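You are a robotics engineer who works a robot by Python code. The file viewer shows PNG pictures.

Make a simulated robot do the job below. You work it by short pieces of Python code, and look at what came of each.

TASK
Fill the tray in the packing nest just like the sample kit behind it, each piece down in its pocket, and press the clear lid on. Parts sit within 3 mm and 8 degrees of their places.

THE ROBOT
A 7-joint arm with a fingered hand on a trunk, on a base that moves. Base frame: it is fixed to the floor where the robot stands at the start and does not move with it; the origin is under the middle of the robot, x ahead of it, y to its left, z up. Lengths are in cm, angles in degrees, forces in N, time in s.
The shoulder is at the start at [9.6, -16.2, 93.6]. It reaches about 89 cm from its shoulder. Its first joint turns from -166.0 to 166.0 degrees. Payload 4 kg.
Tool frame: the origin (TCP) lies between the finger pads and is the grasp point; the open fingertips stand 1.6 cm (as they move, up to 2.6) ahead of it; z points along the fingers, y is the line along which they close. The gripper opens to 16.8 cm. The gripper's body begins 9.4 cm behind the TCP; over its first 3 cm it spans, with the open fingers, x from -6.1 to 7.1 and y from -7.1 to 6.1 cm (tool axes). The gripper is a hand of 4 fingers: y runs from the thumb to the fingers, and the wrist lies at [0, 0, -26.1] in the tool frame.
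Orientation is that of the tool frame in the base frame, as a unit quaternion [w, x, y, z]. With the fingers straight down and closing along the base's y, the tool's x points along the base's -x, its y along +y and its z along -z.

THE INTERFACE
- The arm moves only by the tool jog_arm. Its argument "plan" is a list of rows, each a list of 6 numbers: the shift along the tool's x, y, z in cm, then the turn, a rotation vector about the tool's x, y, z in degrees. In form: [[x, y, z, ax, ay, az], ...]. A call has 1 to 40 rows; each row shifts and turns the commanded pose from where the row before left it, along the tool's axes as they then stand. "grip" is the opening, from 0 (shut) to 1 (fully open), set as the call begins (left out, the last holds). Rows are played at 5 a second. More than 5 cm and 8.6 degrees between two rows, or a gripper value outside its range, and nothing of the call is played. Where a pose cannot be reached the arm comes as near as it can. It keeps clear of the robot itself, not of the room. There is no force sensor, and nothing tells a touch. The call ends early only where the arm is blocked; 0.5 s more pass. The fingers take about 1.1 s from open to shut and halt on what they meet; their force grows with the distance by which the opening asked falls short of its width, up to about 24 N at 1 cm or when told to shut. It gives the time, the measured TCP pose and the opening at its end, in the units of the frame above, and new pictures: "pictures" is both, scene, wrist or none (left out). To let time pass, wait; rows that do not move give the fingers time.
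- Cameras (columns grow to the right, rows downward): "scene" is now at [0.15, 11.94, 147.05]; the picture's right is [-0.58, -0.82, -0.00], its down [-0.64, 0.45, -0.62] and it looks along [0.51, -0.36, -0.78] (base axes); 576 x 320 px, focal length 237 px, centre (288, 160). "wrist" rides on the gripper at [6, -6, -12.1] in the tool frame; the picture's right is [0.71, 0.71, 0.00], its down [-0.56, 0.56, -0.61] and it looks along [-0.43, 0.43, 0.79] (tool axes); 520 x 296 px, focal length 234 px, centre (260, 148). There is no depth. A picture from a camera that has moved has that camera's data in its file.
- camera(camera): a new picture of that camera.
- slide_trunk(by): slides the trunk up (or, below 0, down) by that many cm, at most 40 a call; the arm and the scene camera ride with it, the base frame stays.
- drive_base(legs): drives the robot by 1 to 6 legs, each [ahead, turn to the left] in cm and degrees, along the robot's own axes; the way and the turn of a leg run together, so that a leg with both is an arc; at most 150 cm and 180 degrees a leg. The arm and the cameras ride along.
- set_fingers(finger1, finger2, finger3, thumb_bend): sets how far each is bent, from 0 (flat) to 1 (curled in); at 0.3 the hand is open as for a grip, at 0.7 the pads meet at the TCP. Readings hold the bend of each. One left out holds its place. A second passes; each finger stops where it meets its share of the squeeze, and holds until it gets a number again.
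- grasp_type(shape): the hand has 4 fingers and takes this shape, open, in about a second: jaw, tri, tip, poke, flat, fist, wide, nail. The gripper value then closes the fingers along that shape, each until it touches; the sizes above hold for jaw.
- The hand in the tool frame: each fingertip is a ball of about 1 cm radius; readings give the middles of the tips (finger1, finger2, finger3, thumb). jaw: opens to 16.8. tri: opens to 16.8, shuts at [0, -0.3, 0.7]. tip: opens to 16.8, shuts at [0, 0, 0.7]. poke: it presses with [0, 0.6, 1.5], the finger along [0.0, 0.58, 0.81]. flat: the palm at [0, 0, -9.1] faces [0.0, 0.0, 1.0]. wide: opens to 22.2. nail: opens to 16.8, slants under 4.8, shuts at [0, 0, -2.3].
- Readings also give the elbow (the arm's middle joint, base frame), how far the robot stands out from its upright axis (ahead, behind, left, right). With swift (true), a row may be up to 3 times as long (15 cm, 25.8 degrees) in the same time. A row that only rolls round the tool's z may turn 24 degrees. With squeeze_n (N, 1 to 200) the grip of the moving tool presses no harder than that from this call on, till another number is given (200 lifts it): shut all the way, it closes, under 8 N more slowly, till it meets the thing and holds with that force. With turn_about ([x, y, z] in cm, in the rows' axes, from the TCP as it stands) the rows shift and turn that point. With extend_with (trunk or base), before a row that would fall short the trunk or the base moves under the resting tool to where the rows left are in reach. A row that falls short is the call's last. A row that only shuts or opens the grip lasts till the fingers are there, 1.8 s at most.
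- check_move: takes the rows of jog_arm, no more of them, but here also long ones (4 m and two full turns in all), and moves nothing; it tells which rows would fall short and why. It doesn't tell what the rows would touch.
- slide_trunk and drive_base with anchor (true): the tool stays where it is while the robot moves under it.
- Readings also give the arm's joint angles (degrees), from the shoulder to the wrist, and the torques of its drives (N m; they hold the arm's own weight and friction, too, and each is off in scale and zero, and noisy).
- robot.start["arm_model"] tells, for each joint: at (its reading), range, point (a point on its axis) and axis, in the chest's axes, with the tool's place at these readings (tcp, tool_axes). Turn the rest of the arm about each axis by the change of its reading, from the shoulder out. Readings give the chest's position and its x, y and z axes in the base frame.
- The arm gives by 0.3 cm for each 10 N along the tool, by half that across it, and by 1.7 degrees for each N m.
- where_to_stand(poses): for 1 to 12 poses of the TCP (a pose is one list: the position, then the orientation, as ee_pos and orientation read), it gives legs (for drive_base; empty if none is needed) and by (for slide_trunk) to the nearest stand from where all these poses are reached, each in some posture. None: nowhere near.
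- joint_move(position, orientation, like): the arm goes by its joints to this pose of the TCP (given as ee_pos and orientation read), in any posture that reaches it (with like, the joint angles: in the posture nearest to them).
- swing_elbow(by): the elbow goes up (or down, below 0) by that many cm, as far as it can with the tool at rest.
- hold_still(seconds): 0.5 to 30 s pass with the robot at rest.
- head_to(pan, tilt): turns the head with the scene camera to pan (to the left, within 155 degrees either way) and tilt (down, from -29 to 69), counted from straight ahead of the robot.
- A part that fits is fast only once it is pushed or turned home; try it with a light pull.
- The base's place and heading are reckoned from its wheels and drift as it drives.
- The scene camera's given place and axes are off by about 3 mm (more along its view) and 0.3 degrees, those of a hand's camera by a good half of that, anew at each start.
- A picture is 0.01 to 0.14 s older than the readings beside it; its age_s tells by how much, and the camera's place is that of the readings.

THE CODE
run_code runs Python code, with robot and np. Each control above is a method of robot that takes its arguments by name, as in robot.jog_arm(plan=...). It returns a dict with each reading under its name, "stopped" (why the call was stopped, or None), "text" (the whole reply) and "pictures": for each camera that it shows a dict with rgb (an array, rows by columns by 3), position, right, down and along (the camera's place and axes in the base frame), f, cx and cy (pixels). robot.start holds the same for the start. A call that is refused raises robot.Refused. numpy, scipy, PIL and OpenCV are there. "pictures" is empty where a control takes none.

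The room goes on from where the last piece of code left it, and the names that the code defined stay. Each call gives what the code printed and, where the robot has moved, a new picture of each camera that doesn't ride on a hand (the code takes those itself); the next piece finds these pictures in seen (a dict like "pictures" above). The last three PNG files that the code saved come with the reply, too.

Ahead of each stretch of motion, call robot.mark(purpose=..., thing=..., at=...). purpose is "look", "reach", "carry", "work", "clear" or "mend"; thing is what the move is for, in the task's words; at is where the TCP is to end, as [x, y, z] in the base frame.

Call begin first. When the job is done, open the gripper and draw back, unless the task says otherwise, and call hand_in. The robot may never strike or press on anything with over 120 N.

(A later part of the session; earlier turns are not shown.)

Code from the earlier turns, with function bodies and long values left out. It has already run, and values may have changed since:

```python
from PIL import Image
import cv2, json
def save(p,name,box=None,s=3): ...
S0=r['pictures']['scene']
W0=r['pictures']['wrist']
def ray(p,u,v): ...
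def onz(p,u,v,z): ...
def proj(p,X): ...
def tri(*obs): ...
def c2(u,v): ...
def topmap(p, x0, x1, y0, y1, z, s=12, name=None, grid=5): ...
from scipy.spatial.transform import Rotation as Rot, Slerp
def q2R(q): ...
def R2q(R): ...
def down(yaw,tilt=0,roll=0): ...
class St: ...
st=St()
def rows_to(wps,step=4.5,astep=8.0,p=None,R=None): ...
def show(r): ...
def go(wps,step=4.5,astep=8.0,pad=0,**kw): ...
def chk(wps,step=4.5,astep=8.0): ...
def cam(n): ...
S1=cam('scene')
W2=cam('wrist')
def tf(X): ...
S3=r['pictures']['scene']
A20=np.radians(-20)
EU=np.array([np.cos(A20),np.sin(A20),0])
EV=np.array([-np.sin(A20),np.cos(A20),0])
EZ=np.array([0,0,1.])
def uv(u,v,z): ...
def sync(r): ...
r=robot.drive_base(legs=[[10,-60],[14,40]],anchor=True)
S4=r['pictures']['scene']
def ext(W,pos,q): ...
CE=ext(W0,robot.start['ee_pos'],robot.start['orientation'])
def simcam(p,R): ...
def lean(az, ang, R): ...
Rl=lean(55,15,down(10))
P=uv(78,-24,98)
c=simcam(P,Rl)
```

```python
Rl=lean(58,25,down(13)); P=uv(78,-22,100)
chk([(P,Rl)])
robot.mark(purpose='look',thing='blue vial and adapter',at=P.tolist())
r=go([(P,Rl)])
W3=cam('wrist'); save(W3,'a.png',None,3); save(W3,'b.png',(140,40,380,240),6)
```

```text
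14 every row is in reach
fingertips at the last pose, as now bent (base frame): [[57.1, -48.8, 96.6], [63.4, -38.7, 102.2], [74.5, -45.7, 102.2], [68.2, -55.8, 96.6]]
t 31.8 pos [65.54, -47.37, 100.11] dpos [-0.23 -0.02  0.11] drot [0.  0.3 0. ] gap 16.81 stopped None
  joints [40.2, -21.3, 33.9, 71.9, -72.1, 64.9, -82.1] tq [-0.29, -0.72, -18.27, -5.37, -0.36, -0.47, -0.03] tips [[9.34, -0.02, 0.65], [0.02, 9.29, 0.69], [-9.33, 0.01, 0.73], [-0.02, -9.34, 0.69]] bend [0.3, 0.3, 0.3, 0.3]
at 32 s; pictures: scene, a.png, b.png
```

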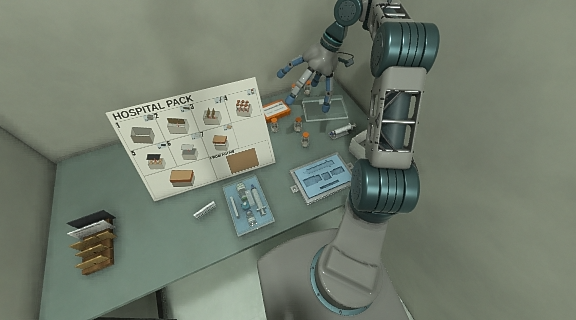

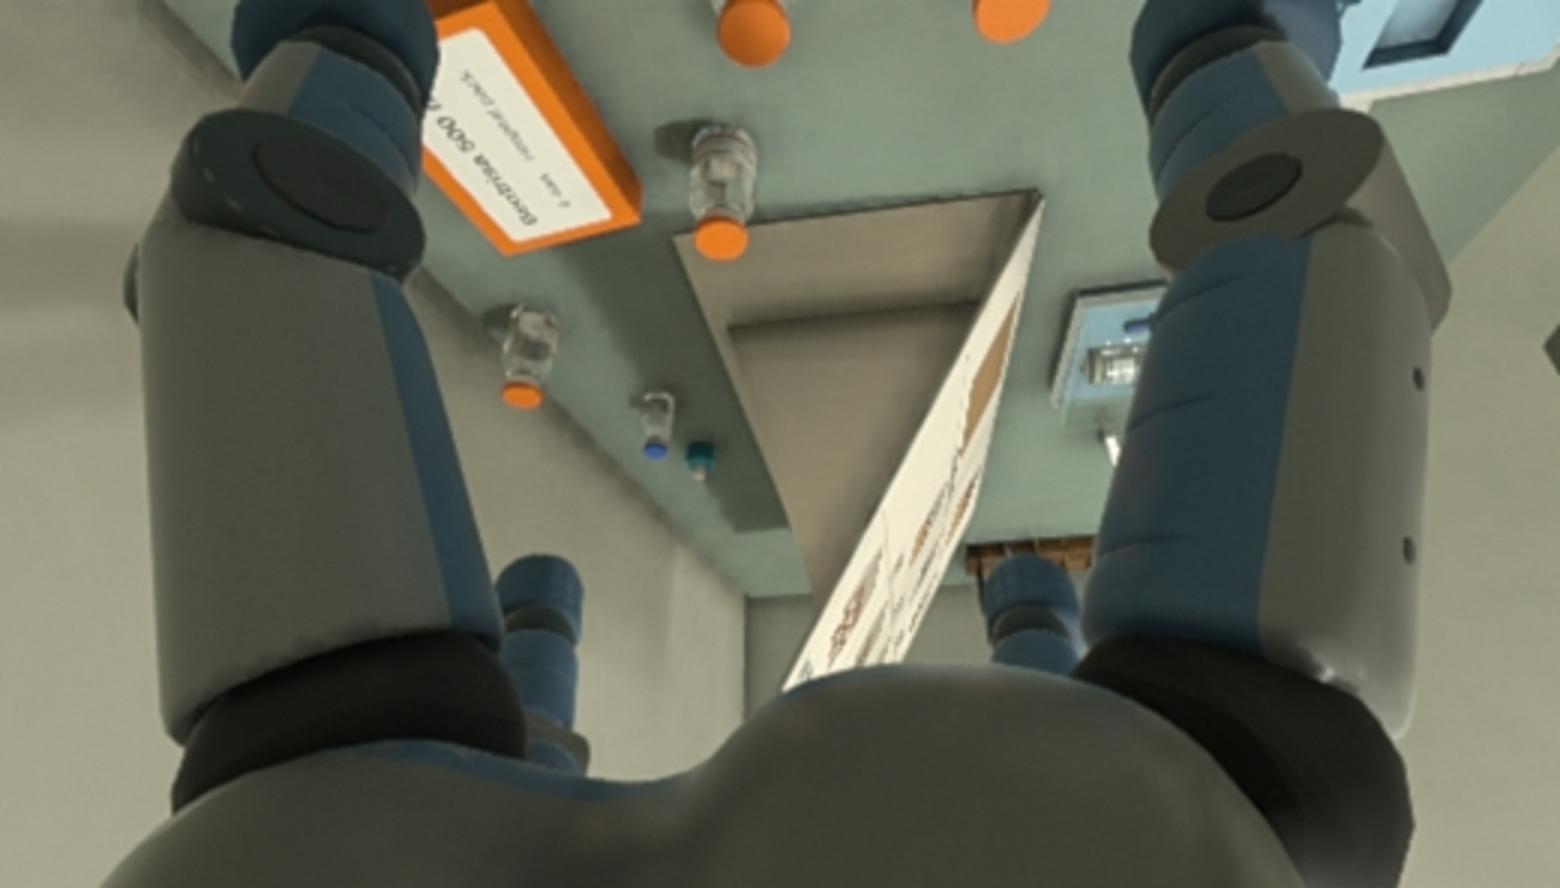

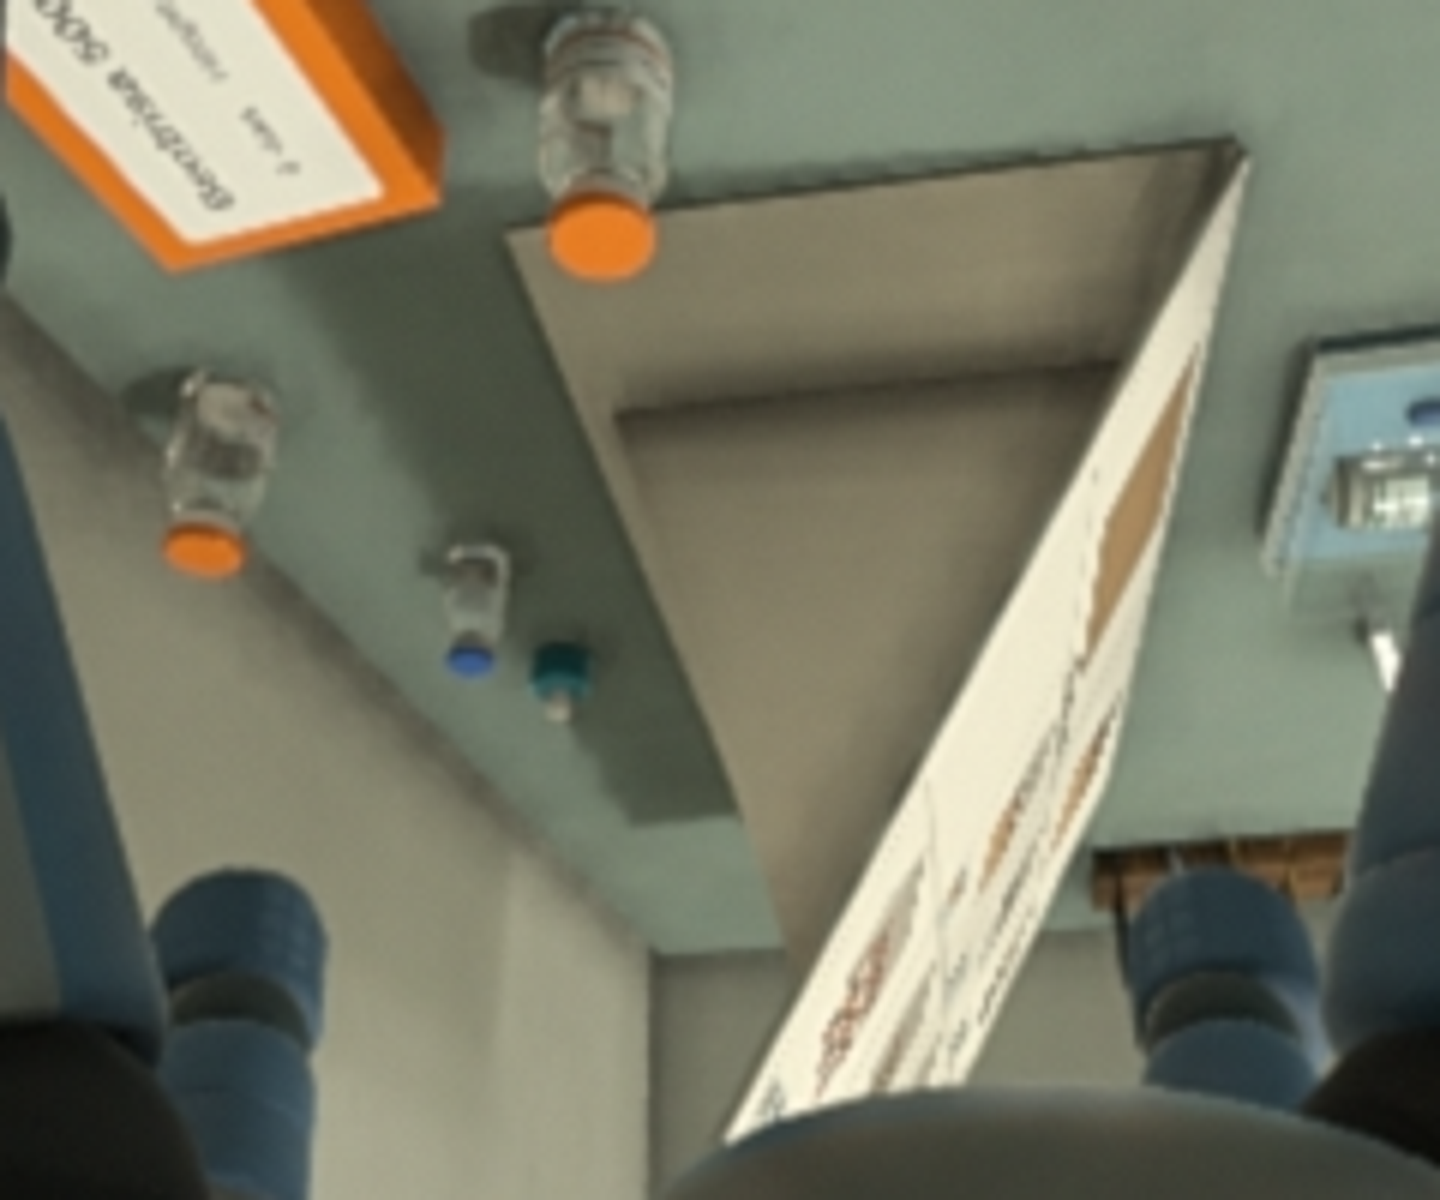

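```python
S5=seen['scene']
def b3(u,v): return (140+u/6-.5,40+v/6-.5)
for n,q,z in [('blue base',(478,570),80),('blue cap',(470,660),84.5),('adapter base',(560,662),80),('adapter top',(557,715),83.3),('or6',(228,405),80),('or6cap',(203,550),85.5),('or2',(607,55),80),('or2cap',(603,240),85.5),('plate BR',(507,235),80),('plate FR',(1240,145),80),('fin back',(617,413),80.2),('fin front',(1115,362),80.2),('wall',(240,555),80),('wall',(650,955),80),('box',(440,205),82),('box',(175,270),82),('plate edge',(680,660),80)]:
    X=onz(W3,*b3(*q),z); print(n,X.round(1),tf(X))
# poster top right corner
print(tri((S0,278,40),(S4,639/2.5,192/2.5)),tri((S0,158.5,52),(S4,265/2.5,281/2.5)))
for X in (tri((S0,278,40),(S4,639/2.5,192/2.5))[0],tri((S0,158.5,52),(S4,265/2.5,281/2.5))[0]): print(tf(X))
for q in [(689,407),(388,502)]: print(tf(onz(S4,q[0]/2.5,q[1]/2.5,80)))
for q in [(143,408),(835,196),(1040,425),(100,790)]: print(tf(onz(S4,q[0]/2.5,q[1]/2.5,80)))
save(W3,'a.png',(195,115,265,175),18)
```

```text
blue base [ 91.4 -23.9  80. ] [94.   8.8 80. ]
blue cap [ 90.5 -24.8  84.5] [93.5  7.6 84.5]
adapter base [ 93.6 -16.   80. ] [93.4 17.  80. ]
adapter top [ 92.5 -17.3  83.3] [92.8 15.3 83.3]
or6 [ 91.2 -36.1  80. ] [98.1 -2.7 80. ]
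or6cap [ 91.  -36.1  85.5] [97.9 -2.9 85.5]
or2 [ 73.1 -40.4  80. ] [ 82.5 -13.   80. ]
or2cap [ 73.1 -40.2  85.5] [ 82.5 -12.7  85.5]
plate BR [ 78.9 -37.2  80. ] [86.8 -7.9 80. ]
plate FR [ 61.2 -29.7  80. ] [67.7 -7.  80. ]
fin back [ 80.8 -29.3  80.2] [86.   0.1 80.2]
fin front [ 66.6 -23.3  80.2] [70.5  0.9 80.2]
wall [ 98.2 -29.6  80. ] [102.4   5.8  80. ]
wall [117.8  25.7  80. ] [101.9  64.4  80. ]
box [ 78.1 -40.4  82. ] [ 87.2 -11.2  82. ]
box [ 85.5 -42.3  82. ] [ 94.8 -10.5  82. ]
plate edge [ 89.1 -13.4  80. ] [88.3 17.9 80. ]
(array([ 75.1 , -36.48, 105.85]), [[-0.4, 0.1], [0.5, -0.1]]) (array([ 90.35,   2.43, 106.57]), [[-0.5, -0.2], [0.8, 0.1]])
[ 83.   -8.6 105.8]
[ 84.1  33.2 106.6]
[67.5 -7.5 80. ]
[69.8 34.3 80. ]
[99.7 65.  80. ]
[100.7 -51.4  80. ]
[ 44.2 -51.9  80. ]
[48.8 64.7 80. ]
at 32 s; pictures: a.png
```

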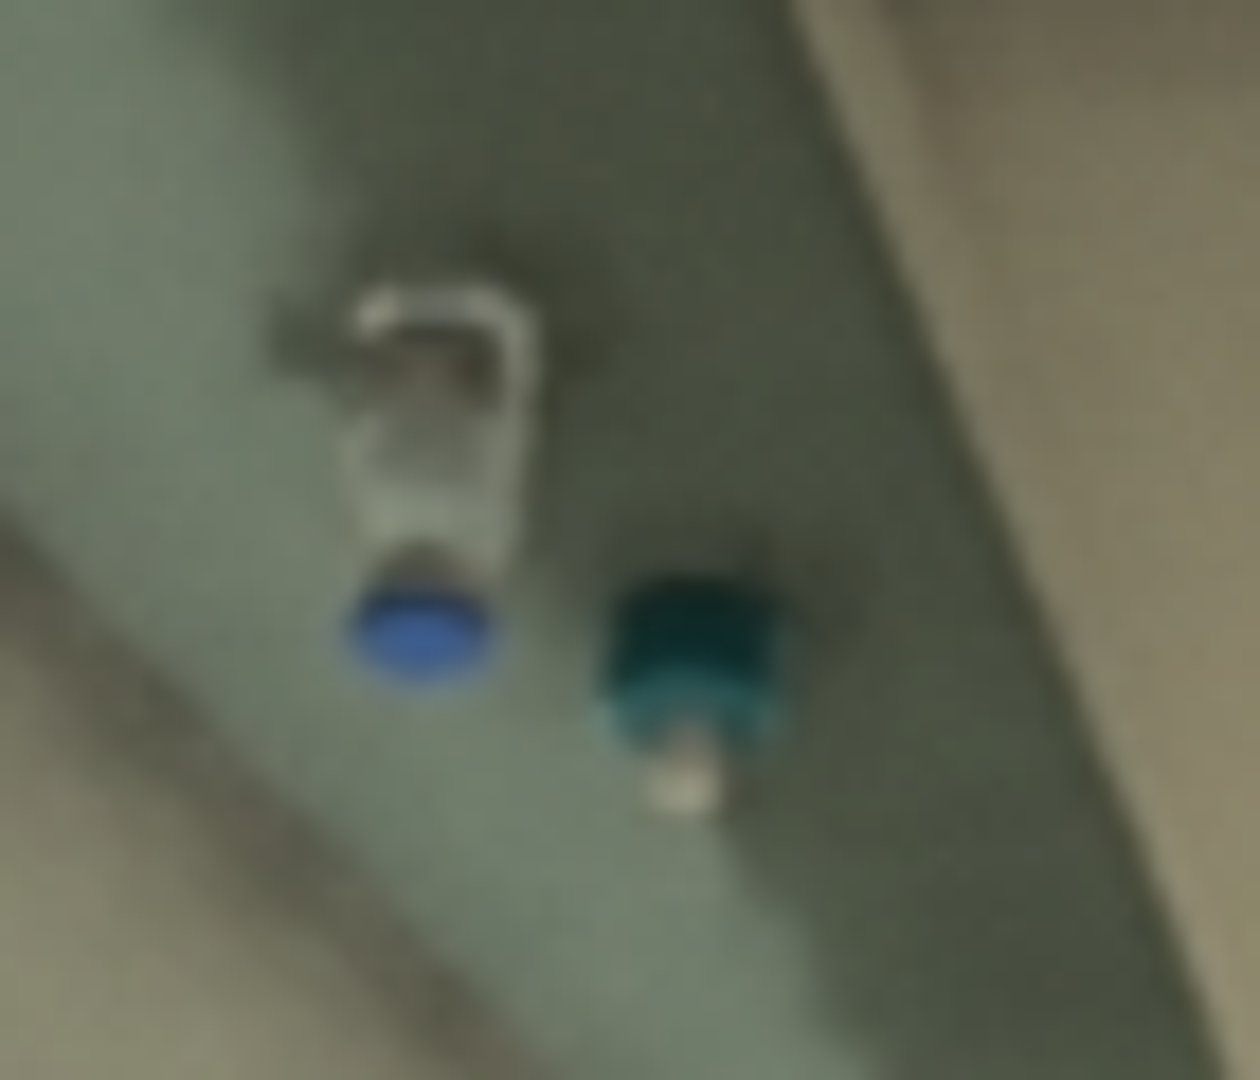

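```python
robot.mark(purpose='reach',thing='green vial (shape the hand)',at=st.p.tolist())
r=robot.grasp_type(shape='poke'); show(r)
W=cam('wrist'); S=cam('scene'); save(W,'a.png',None,2); save(S,'b.png',(260,0,400,120),9)
```

```text
t 33.4 pos [65.63, -47.36, 99.98] dpos [-0.14 -0.01 -0.02] drot [ 0.2  0.3 -0.2] gap 0.0 stopped None
  joints [40.3, -21.5, 33.8, 72.1, -71.8, 64.7, -82.2] tq [-0.22, -0.07, -18.17, -5.56, -0.33, -0.4, -0.04] tips [[1.95, 0.08, -2.38], [0.02, 2.01, -2.17], [-1.99, 0.06, -2.34], [-0.01, 0.41, 0.41]] bend [0.73, 0.72, 0.73, 0.7]
at 33 s; pictures: scene, a.png, b.png
```

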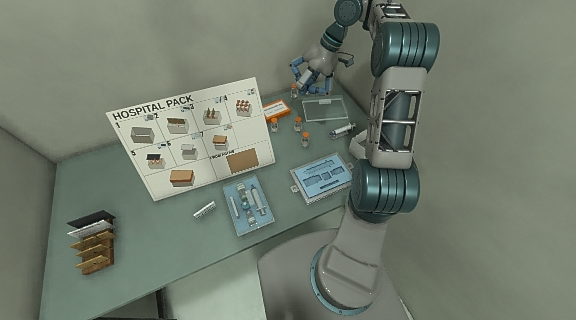

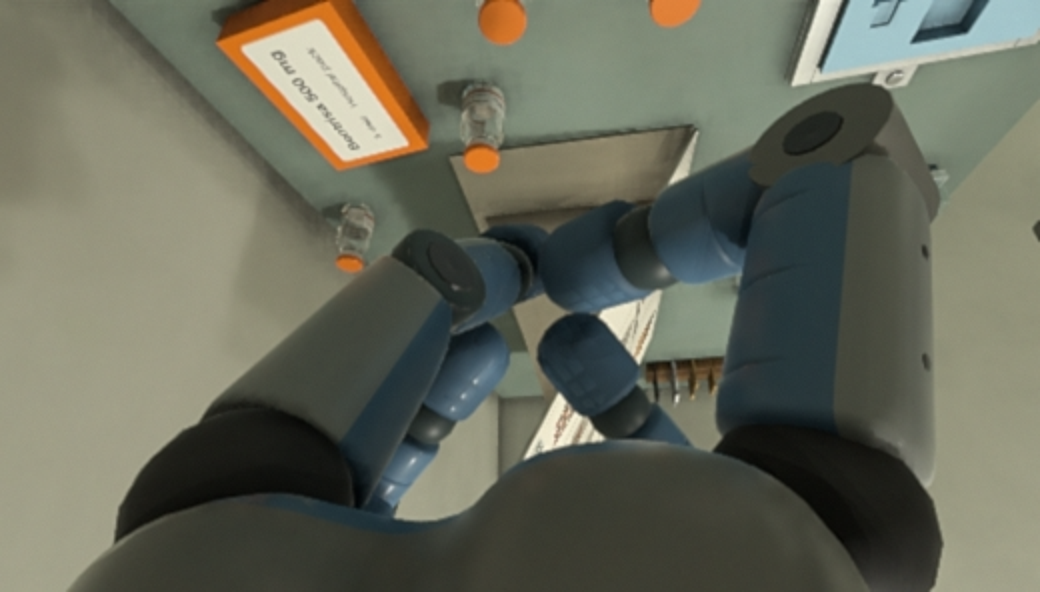

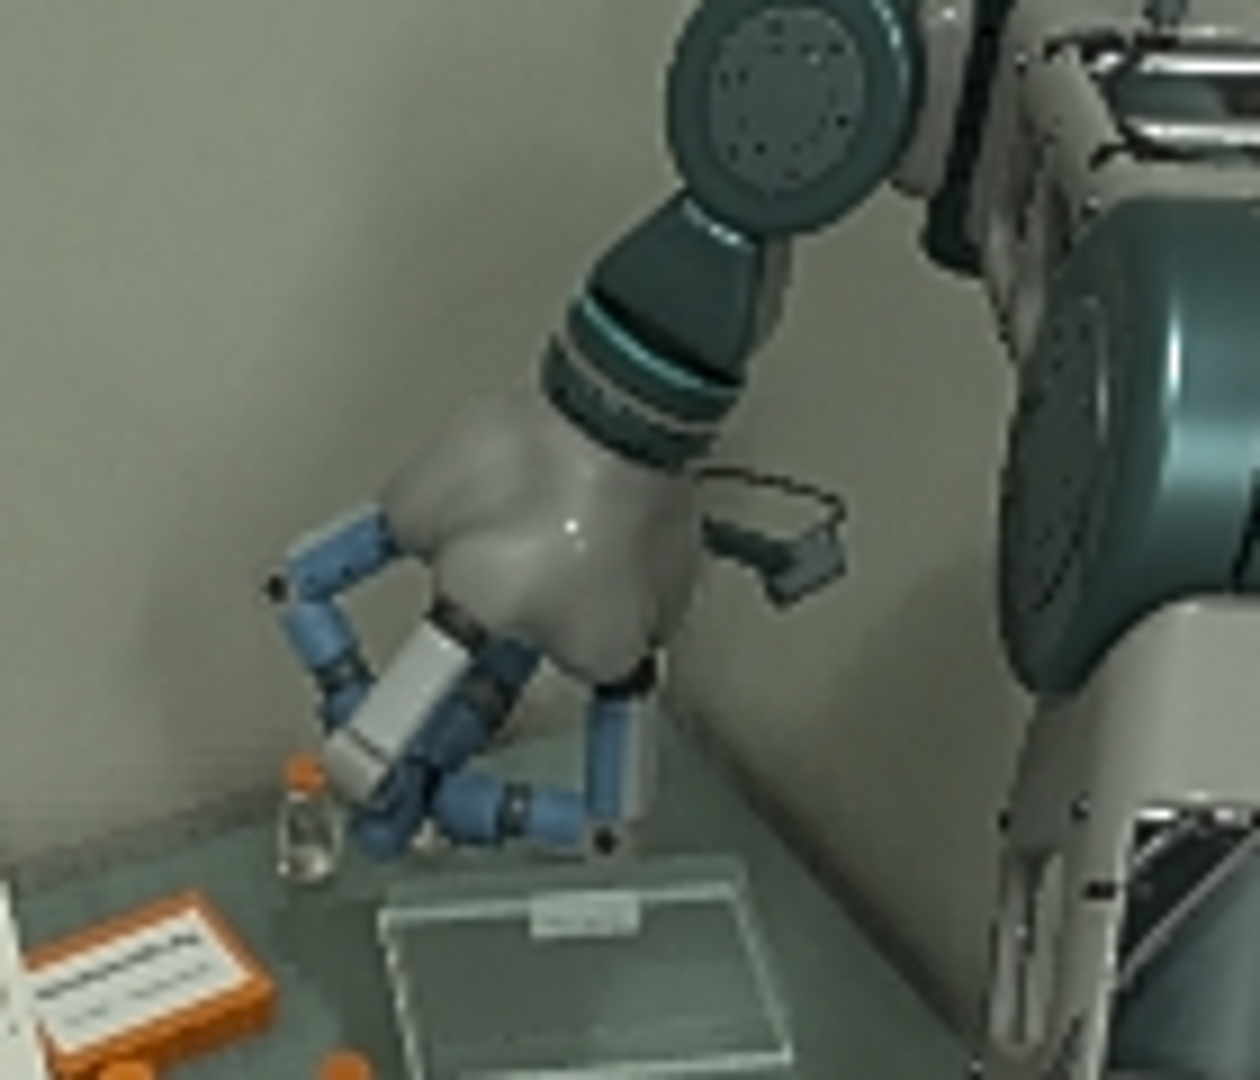

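```python
W4=W
r=robot.set_fingers(finger2=0.56,thumb_bend=0.56); show(r); print(r['shape'])
W=cam('wrist'); S=cam('scene'); save(W,'a.png',None,2); save(S,'b.png',(260,0,400,120),9)
```

```text
t 34.7 pos [65.63, -47.36, 99.98] dpos [-0.14 -0.01 -0.02] drot [ 0.2  0.3 -0.2] gap 3.39 stopped None
  joints [40.3, -21.5, 33.8, 72.1, -71.8, 64.7, -82.2] tq [-0.21, 0.18, -18.23, -5.57, -0.42, -0.39, -0.01] tips [[2.12, -0.01, -2.66], [0.03, 1.88, -1.16], [-2.11, -0.05, -2.63], [0.02, -2.99, 0.62]] bend [0.73, 0.71, 0.73, 0.59]
fingers
at 35 s; pictures: scene, a.png, b.png
```

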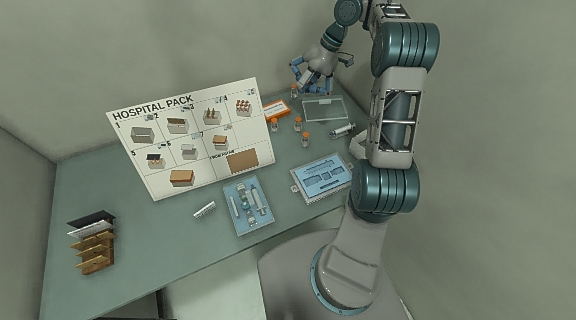

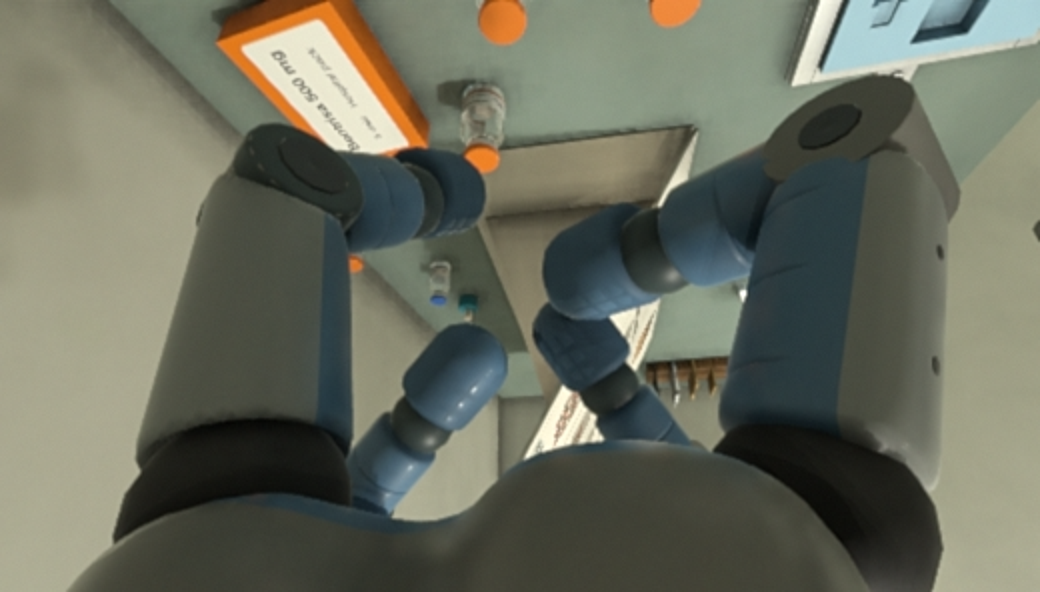

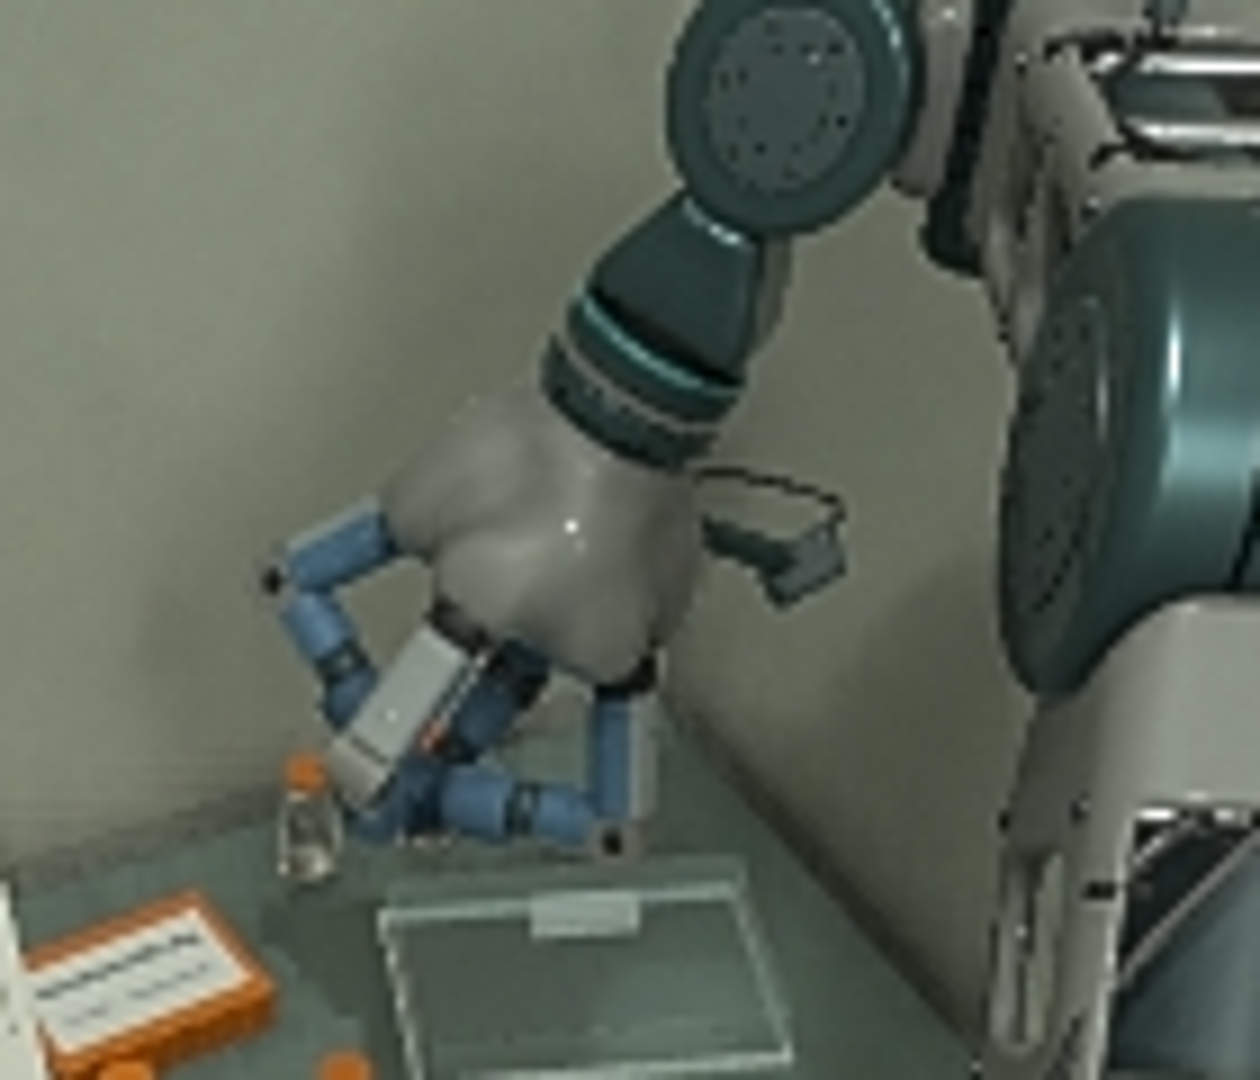

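```python
r=robot.camera(camera='wrist'); print(r['text']); print(r.keys())
save(r['pictures']['wrist'],'a.png',None,2)
```

```text
taken
dict_keys(['stopped', 'text', 'taken', 'pictures'])
at 35 s; pictures: a.png
```

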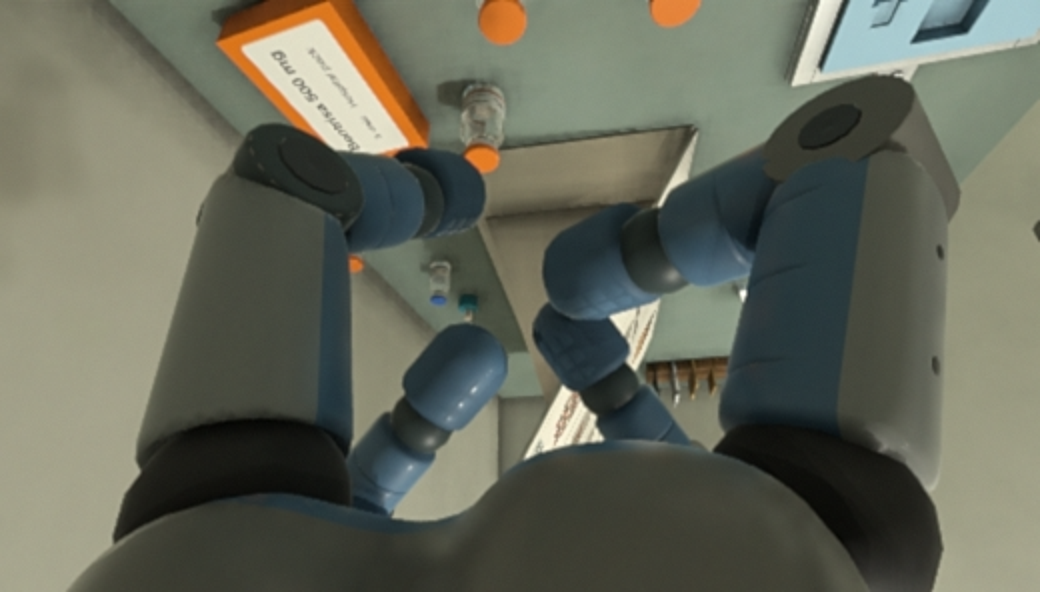

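```python
r=robot.set_fingers(finger2=0.5,thumb_bend=0.5); show(r); print(r['text'])
W=cam('wrist'); save(W,'a.png',None,2)
```

```text
t 36.0 pos [65.63, -47.36, 99.98] dpos [-0.14 -0.01 -0.02] drot [ 0.2  0.3 -0.2] gap 4.92 stopped None
  joints [40.3, -21.5, 33.8, 72.1, -71.8, 64.7, -82.2] tq [-0.3, 0.21, -18.12, -5.58, -0.43, -0.38, -0.02] tips [[2.12, -0.01, -2.66], [-0.02, 4.23, 0.21], [-2.11, -0.05, -2.63], [-0.01, -5.08, 0.67]] bend [0.73, 0.55, 0.73, 0.5]
clock: 36.0
ee_pos: [65.63, -47.36, 99.98]
orientation: [0.133, -0.108, 0.97, 0.171]
finger_gap: 4.92
shape: fingers
bend: [0.73, 0.55, 0.73, 0.5]
fingertips: [[2.12, -0.01, -2.66], [-0.02, 4.23, 0.21], [-2.11, -0.05, -2.63], [-0.01, -5.08, 0.67]]
joint angles: [40.3, -21.5, 33.8, 72.1, -71.8, 64.7, -82.2]
joint torques: [-0.3, 0.21, -18.12, -5.58, -0.43, -0.38, -0.02]
elbow: [39.07, -43.86, 126.74]
trunk travel left (down, up): [-55.3, 3.7]
robot x, y, heading: [15.95, -12.54, -29.1]
stands out: [67.9, 25.9, 26.7, 28.6]
chest position: [15.9, -12.46, 106.89]
chest axes: [[0.8734, -0.4871, 0.0], [0.4871, 0.8734, 0.0], [0.0, -0.0001, 1.0]]
head pan, tilt: [-15.0, 55.9]
at 36 s; pictures: scene, a.png
```

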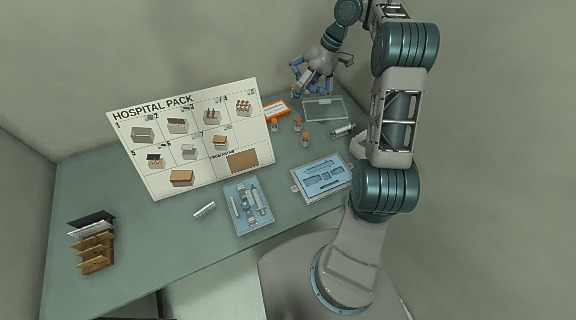

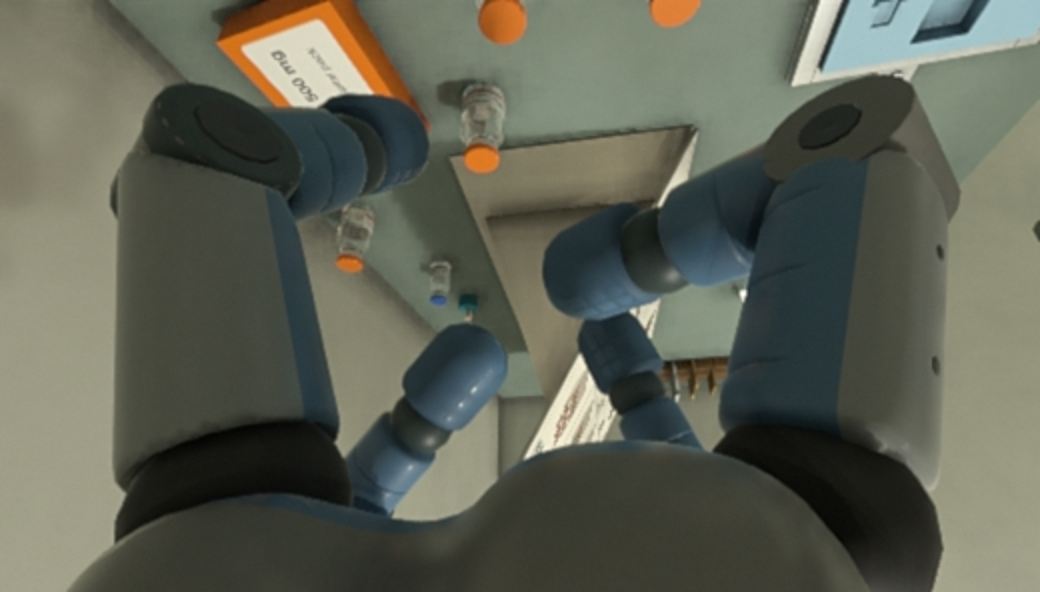

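```python
r=robot.set_fingers(finger2=0.54,thumb_bend=0.54); show(r)
```

```text
t 36.9 pos [65.63, -47.36, 99.98] dpos [-0.14 -0.01 -0.02] drot [ 0.2  0.3 -0.2] gap 4.32 stopped None
  joints [40.3, -21.5, 33.8, 72.1, -71.8, 64.7, -82.2] tq [-0.32, 0.13, -18.08, -5.64, -0.44, -0.39, -0.02] tips [[2.12, -0.01, -2.66], [-0.04, 4.28, 0.73], [-2.11, -0.05, -2.63], [-0.02, -4.28, 0.59]] bend [0.73, 0.54, 0.73, 0.54]
at 37 s; pictures: scene
```

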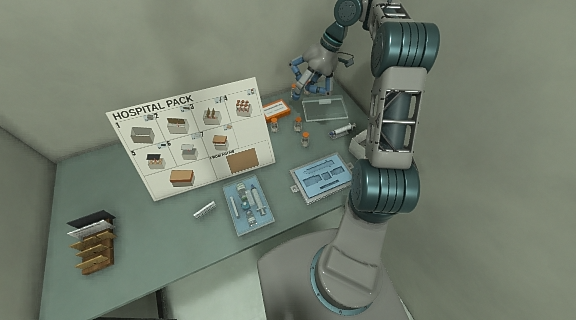

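```python
S6=seen['scene']; R6=r
WT=simcam([0,0,0],Rot.identity())
def onplane(p,u,v,n,d0):
    o,d=ray(p,u,v); n=np.array(n,float); return o+d*(d0-o@n)/(d@n)
for h in (0.9,1.1):
    print('f1 tuck knuckle',onplane(WT,414,62.5,[0,1,0],-h).round(2),'f1 open',onplane(WT,1255/3,187/3,[0,1,0],-h).round(2))
    print('thumb .3',onplane(WT,322/3,185/3,[1,0,0],h).round(2),'thumb .5',onplane(WT,119,66,[1,0,0],h).round(2),'thumb .59',onplane(WT,157,82,[1,0,0],h).round(2),'poke',onplane(WT,222,135,[1,0,0],h).round(2))
AM=robot.start['arm_model']
def fk(j,chest_p,chest_ax):
    C=np.array(chest_ax).T; R=np.eye(3); t=np.zeros(3); pts=[];axs=[]
    for k in range(7):
        a=np.array(AM['axis'][k]); p=np.array(AM['point'][k])
        pts.append(R@p+t); axs.append(R@a)
        Rk=Rot.from_rotvec(a/np.linalg.norm(a)*(j[k]-AM['at'][k]),degrees=True).as_matrix()
        t=R@(p-Rk@p)+t; R=R@Rk
    pts.append(R@np.array(AM['tcp'])+t); Rt=R@np.array(AM['tool_axes']).T
    return np.array(pts)@C.T+chest_p,np.array(axs)@C.T,C@Rt
def overlay(S,j,cp,ca,name,box,s):
    pts,axs,Rt=fk(j,np.array(cp),ca)
    im=np.array(Image.fromarray(S['rgb']).resize((576*s,320*s),Image.BICUBIC))
    P=lambda X:tuple(((proj(S,X)+.5)*s).astype(int).tolist())
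    for k in range(7):
        cv2.line(im,P(pts[k]),P(pts[k+1]),(255,255,0),1)
        if k>=3:
            cv2.line(im,P(pts[k]-5*axs[k]),P(pts[k]+5*axs[k]),(255,0,0),1)
            e1=np.cross(axs[k],[0.3,0.5,0.8]);e1/=np.linalg.norm(e1);e2=np.cross(axs[k],e1)
            for t in np.arange(0,6.28,.2): cv2.circle(im,P(pts[k]+4*(e1*np.cos(t)+e2*np.sin(t))),1,(0,255,255),-1)
    Image.fromarray(im).crop([b*s for b in box]).save(name); print(pts.round(1))
overlay(S1,[60.7,-52.1,7.2,105.9,0,67.2,-98.7],[-0.1,-0.03,101.55],np.eye(3),'a.png',(250,10,420,150),8)
overlay(S4,[122.4,-123.5,23.6,66.3,21.3,89.8,-44.9],[15.88,-12.44,106.91],[[0.8737,-0.4864,0],[0.4864,0.8737,0],[0,0,1]],'b.png',(320,0,576,220),5)
```

```text
f1 tuck knuckle [ 7.75 -0.9  -4.52] f1 open [ 7.81 -0.9  -4.65]
thumb .3 [ 0.9  -7.7  -4.45] thumb .5 [ 0.9  -7.42 -4.25] thumb .59 [ 0.9  -6.28 -3.6 ] poke [ 0.9  -3.13 -3.83]
f1 tuck knuckle [ 7.68 -1.1  -4.82] f1 open [ 7.74 -1.1  -4.94]
thumb .3 [ 1.1  -7.64 -4.74] thumb .5 [ 1.1  -7.36 -4.55] thumb .59 [ 1.1  -6.27 -3.93] poke [ 1.1  -3.24 -4.14]
[[  5.9  -0.   85.6]
 [ 14.  -14.5  93.6]
 [ 14.  -14.5 101.6]
 [ 20.8 -15.5 127.1]
 [ 41.4 -18.6 122.1]
 [ 48.2 -19.7 119.2]
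 [ 48.2 -19.7 112.2]
 [ 48.1 -19.7  93.1]]
[[ 21.1 -15.4  90.9]
 [  6.5 -23.3  98.9]
 [  6.5 -23.3 106.9]
 [ 18.7 -29.8 129.5]
 [ 37.4 -39.7 133.1]
 [ 42.3 -45.4 133.1]
 [ 42.3 -45.4 126.1]
 [ 42.4 -45.5 107.1]]
at 37 s; pictures: a.png, b.png
```

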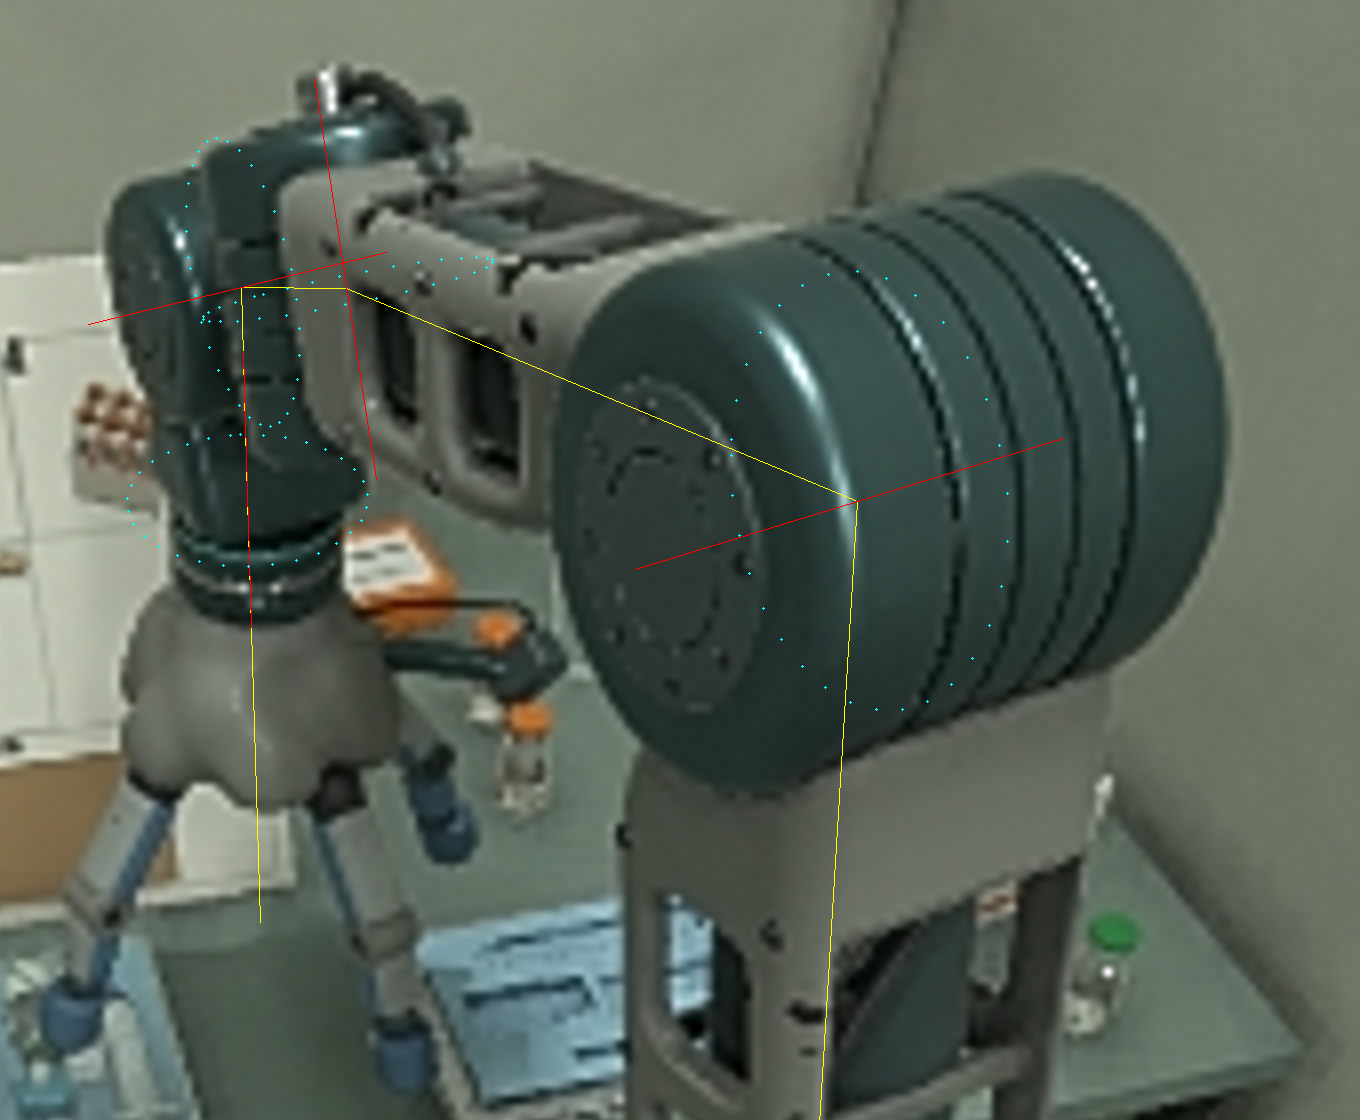

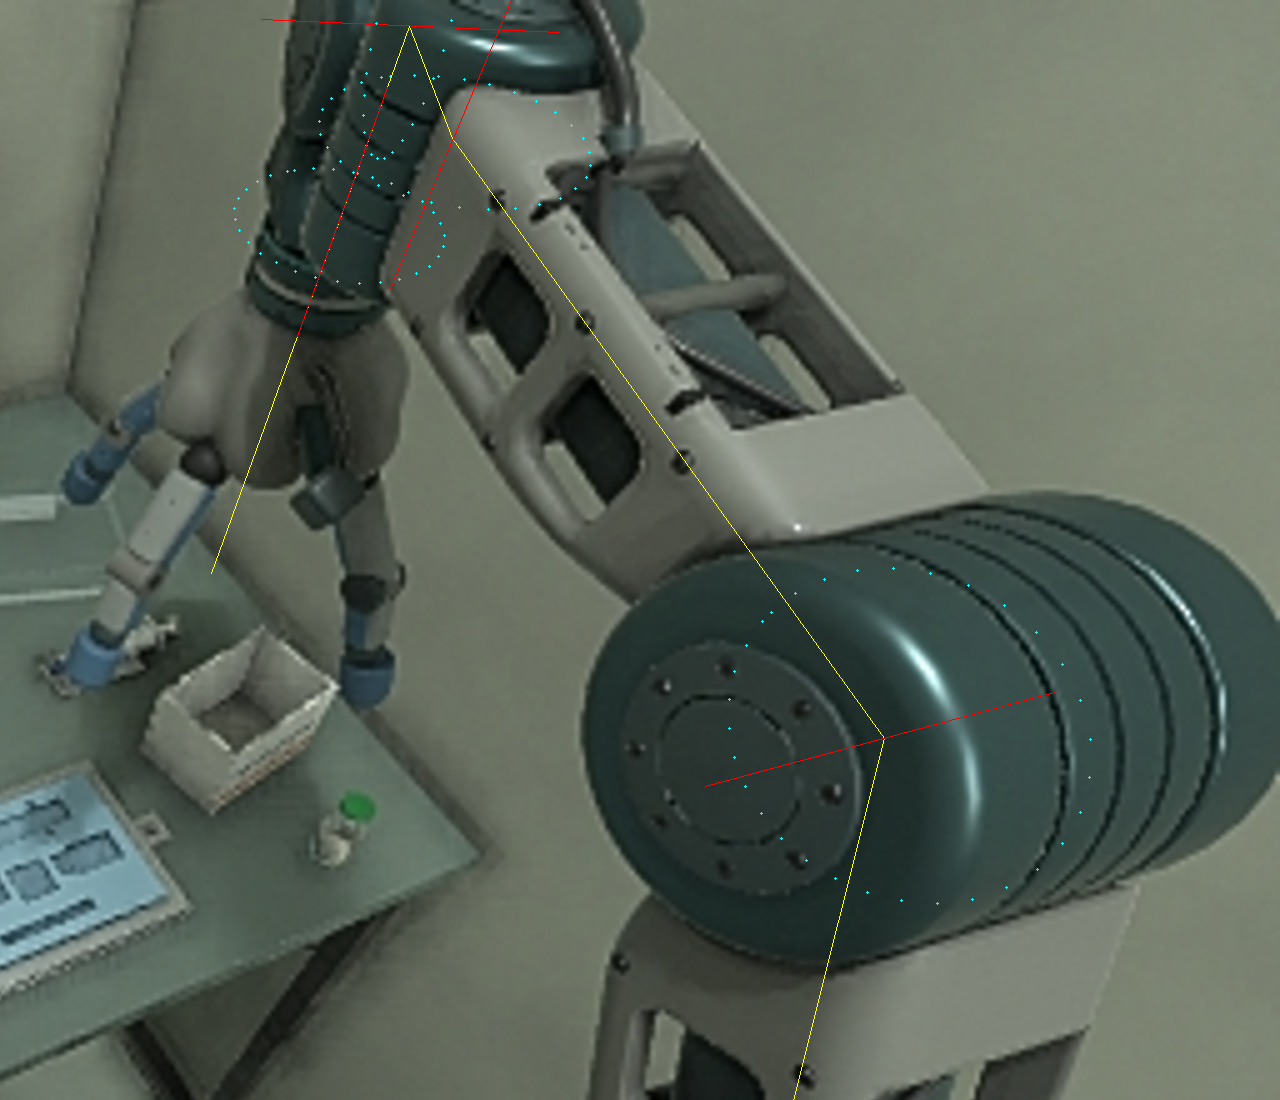

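```python
def gsave(p,name,box,s,step=10):
    im=np.array(Image.fromarray(p['rgb']).crop(box).resize(((box[2]-box[0])*s,(box[3]-box[1])*s),Image.BICUBIC))
    for u in range(int(np.ceil(box[0]/step)*step),box[2],step):
        c=int((u-box[0]+.5)*s); cv2.putText(im,str(u),(c-12,12),0,0.4,(255,255,0),1)
        for v in range(int(np.ceil(box[1]/step)*step),box[3],step):
            cv2.circle(im,(c,int((v-box[1]+.5)*s)),1,(255,0,0),-1)
    for v in range(int(np.ceil(box[1]/step)*step),box[3],step): cv2.putText(im,str(v),(0,int((v-box[1]+.5)*s)+4),0,0.4,(255,255,0),1)
    Image.fromarray(im).save(name)
gsave(W2,'a.png',(220,0,390,100),9)
gsave(W0,'b.png',(130,0,220,110),11)
gsave(S4,'c.png',(280,140,370,210),16)
```

```text
at 37 s; pictures: a.png, b.png, c.png
```

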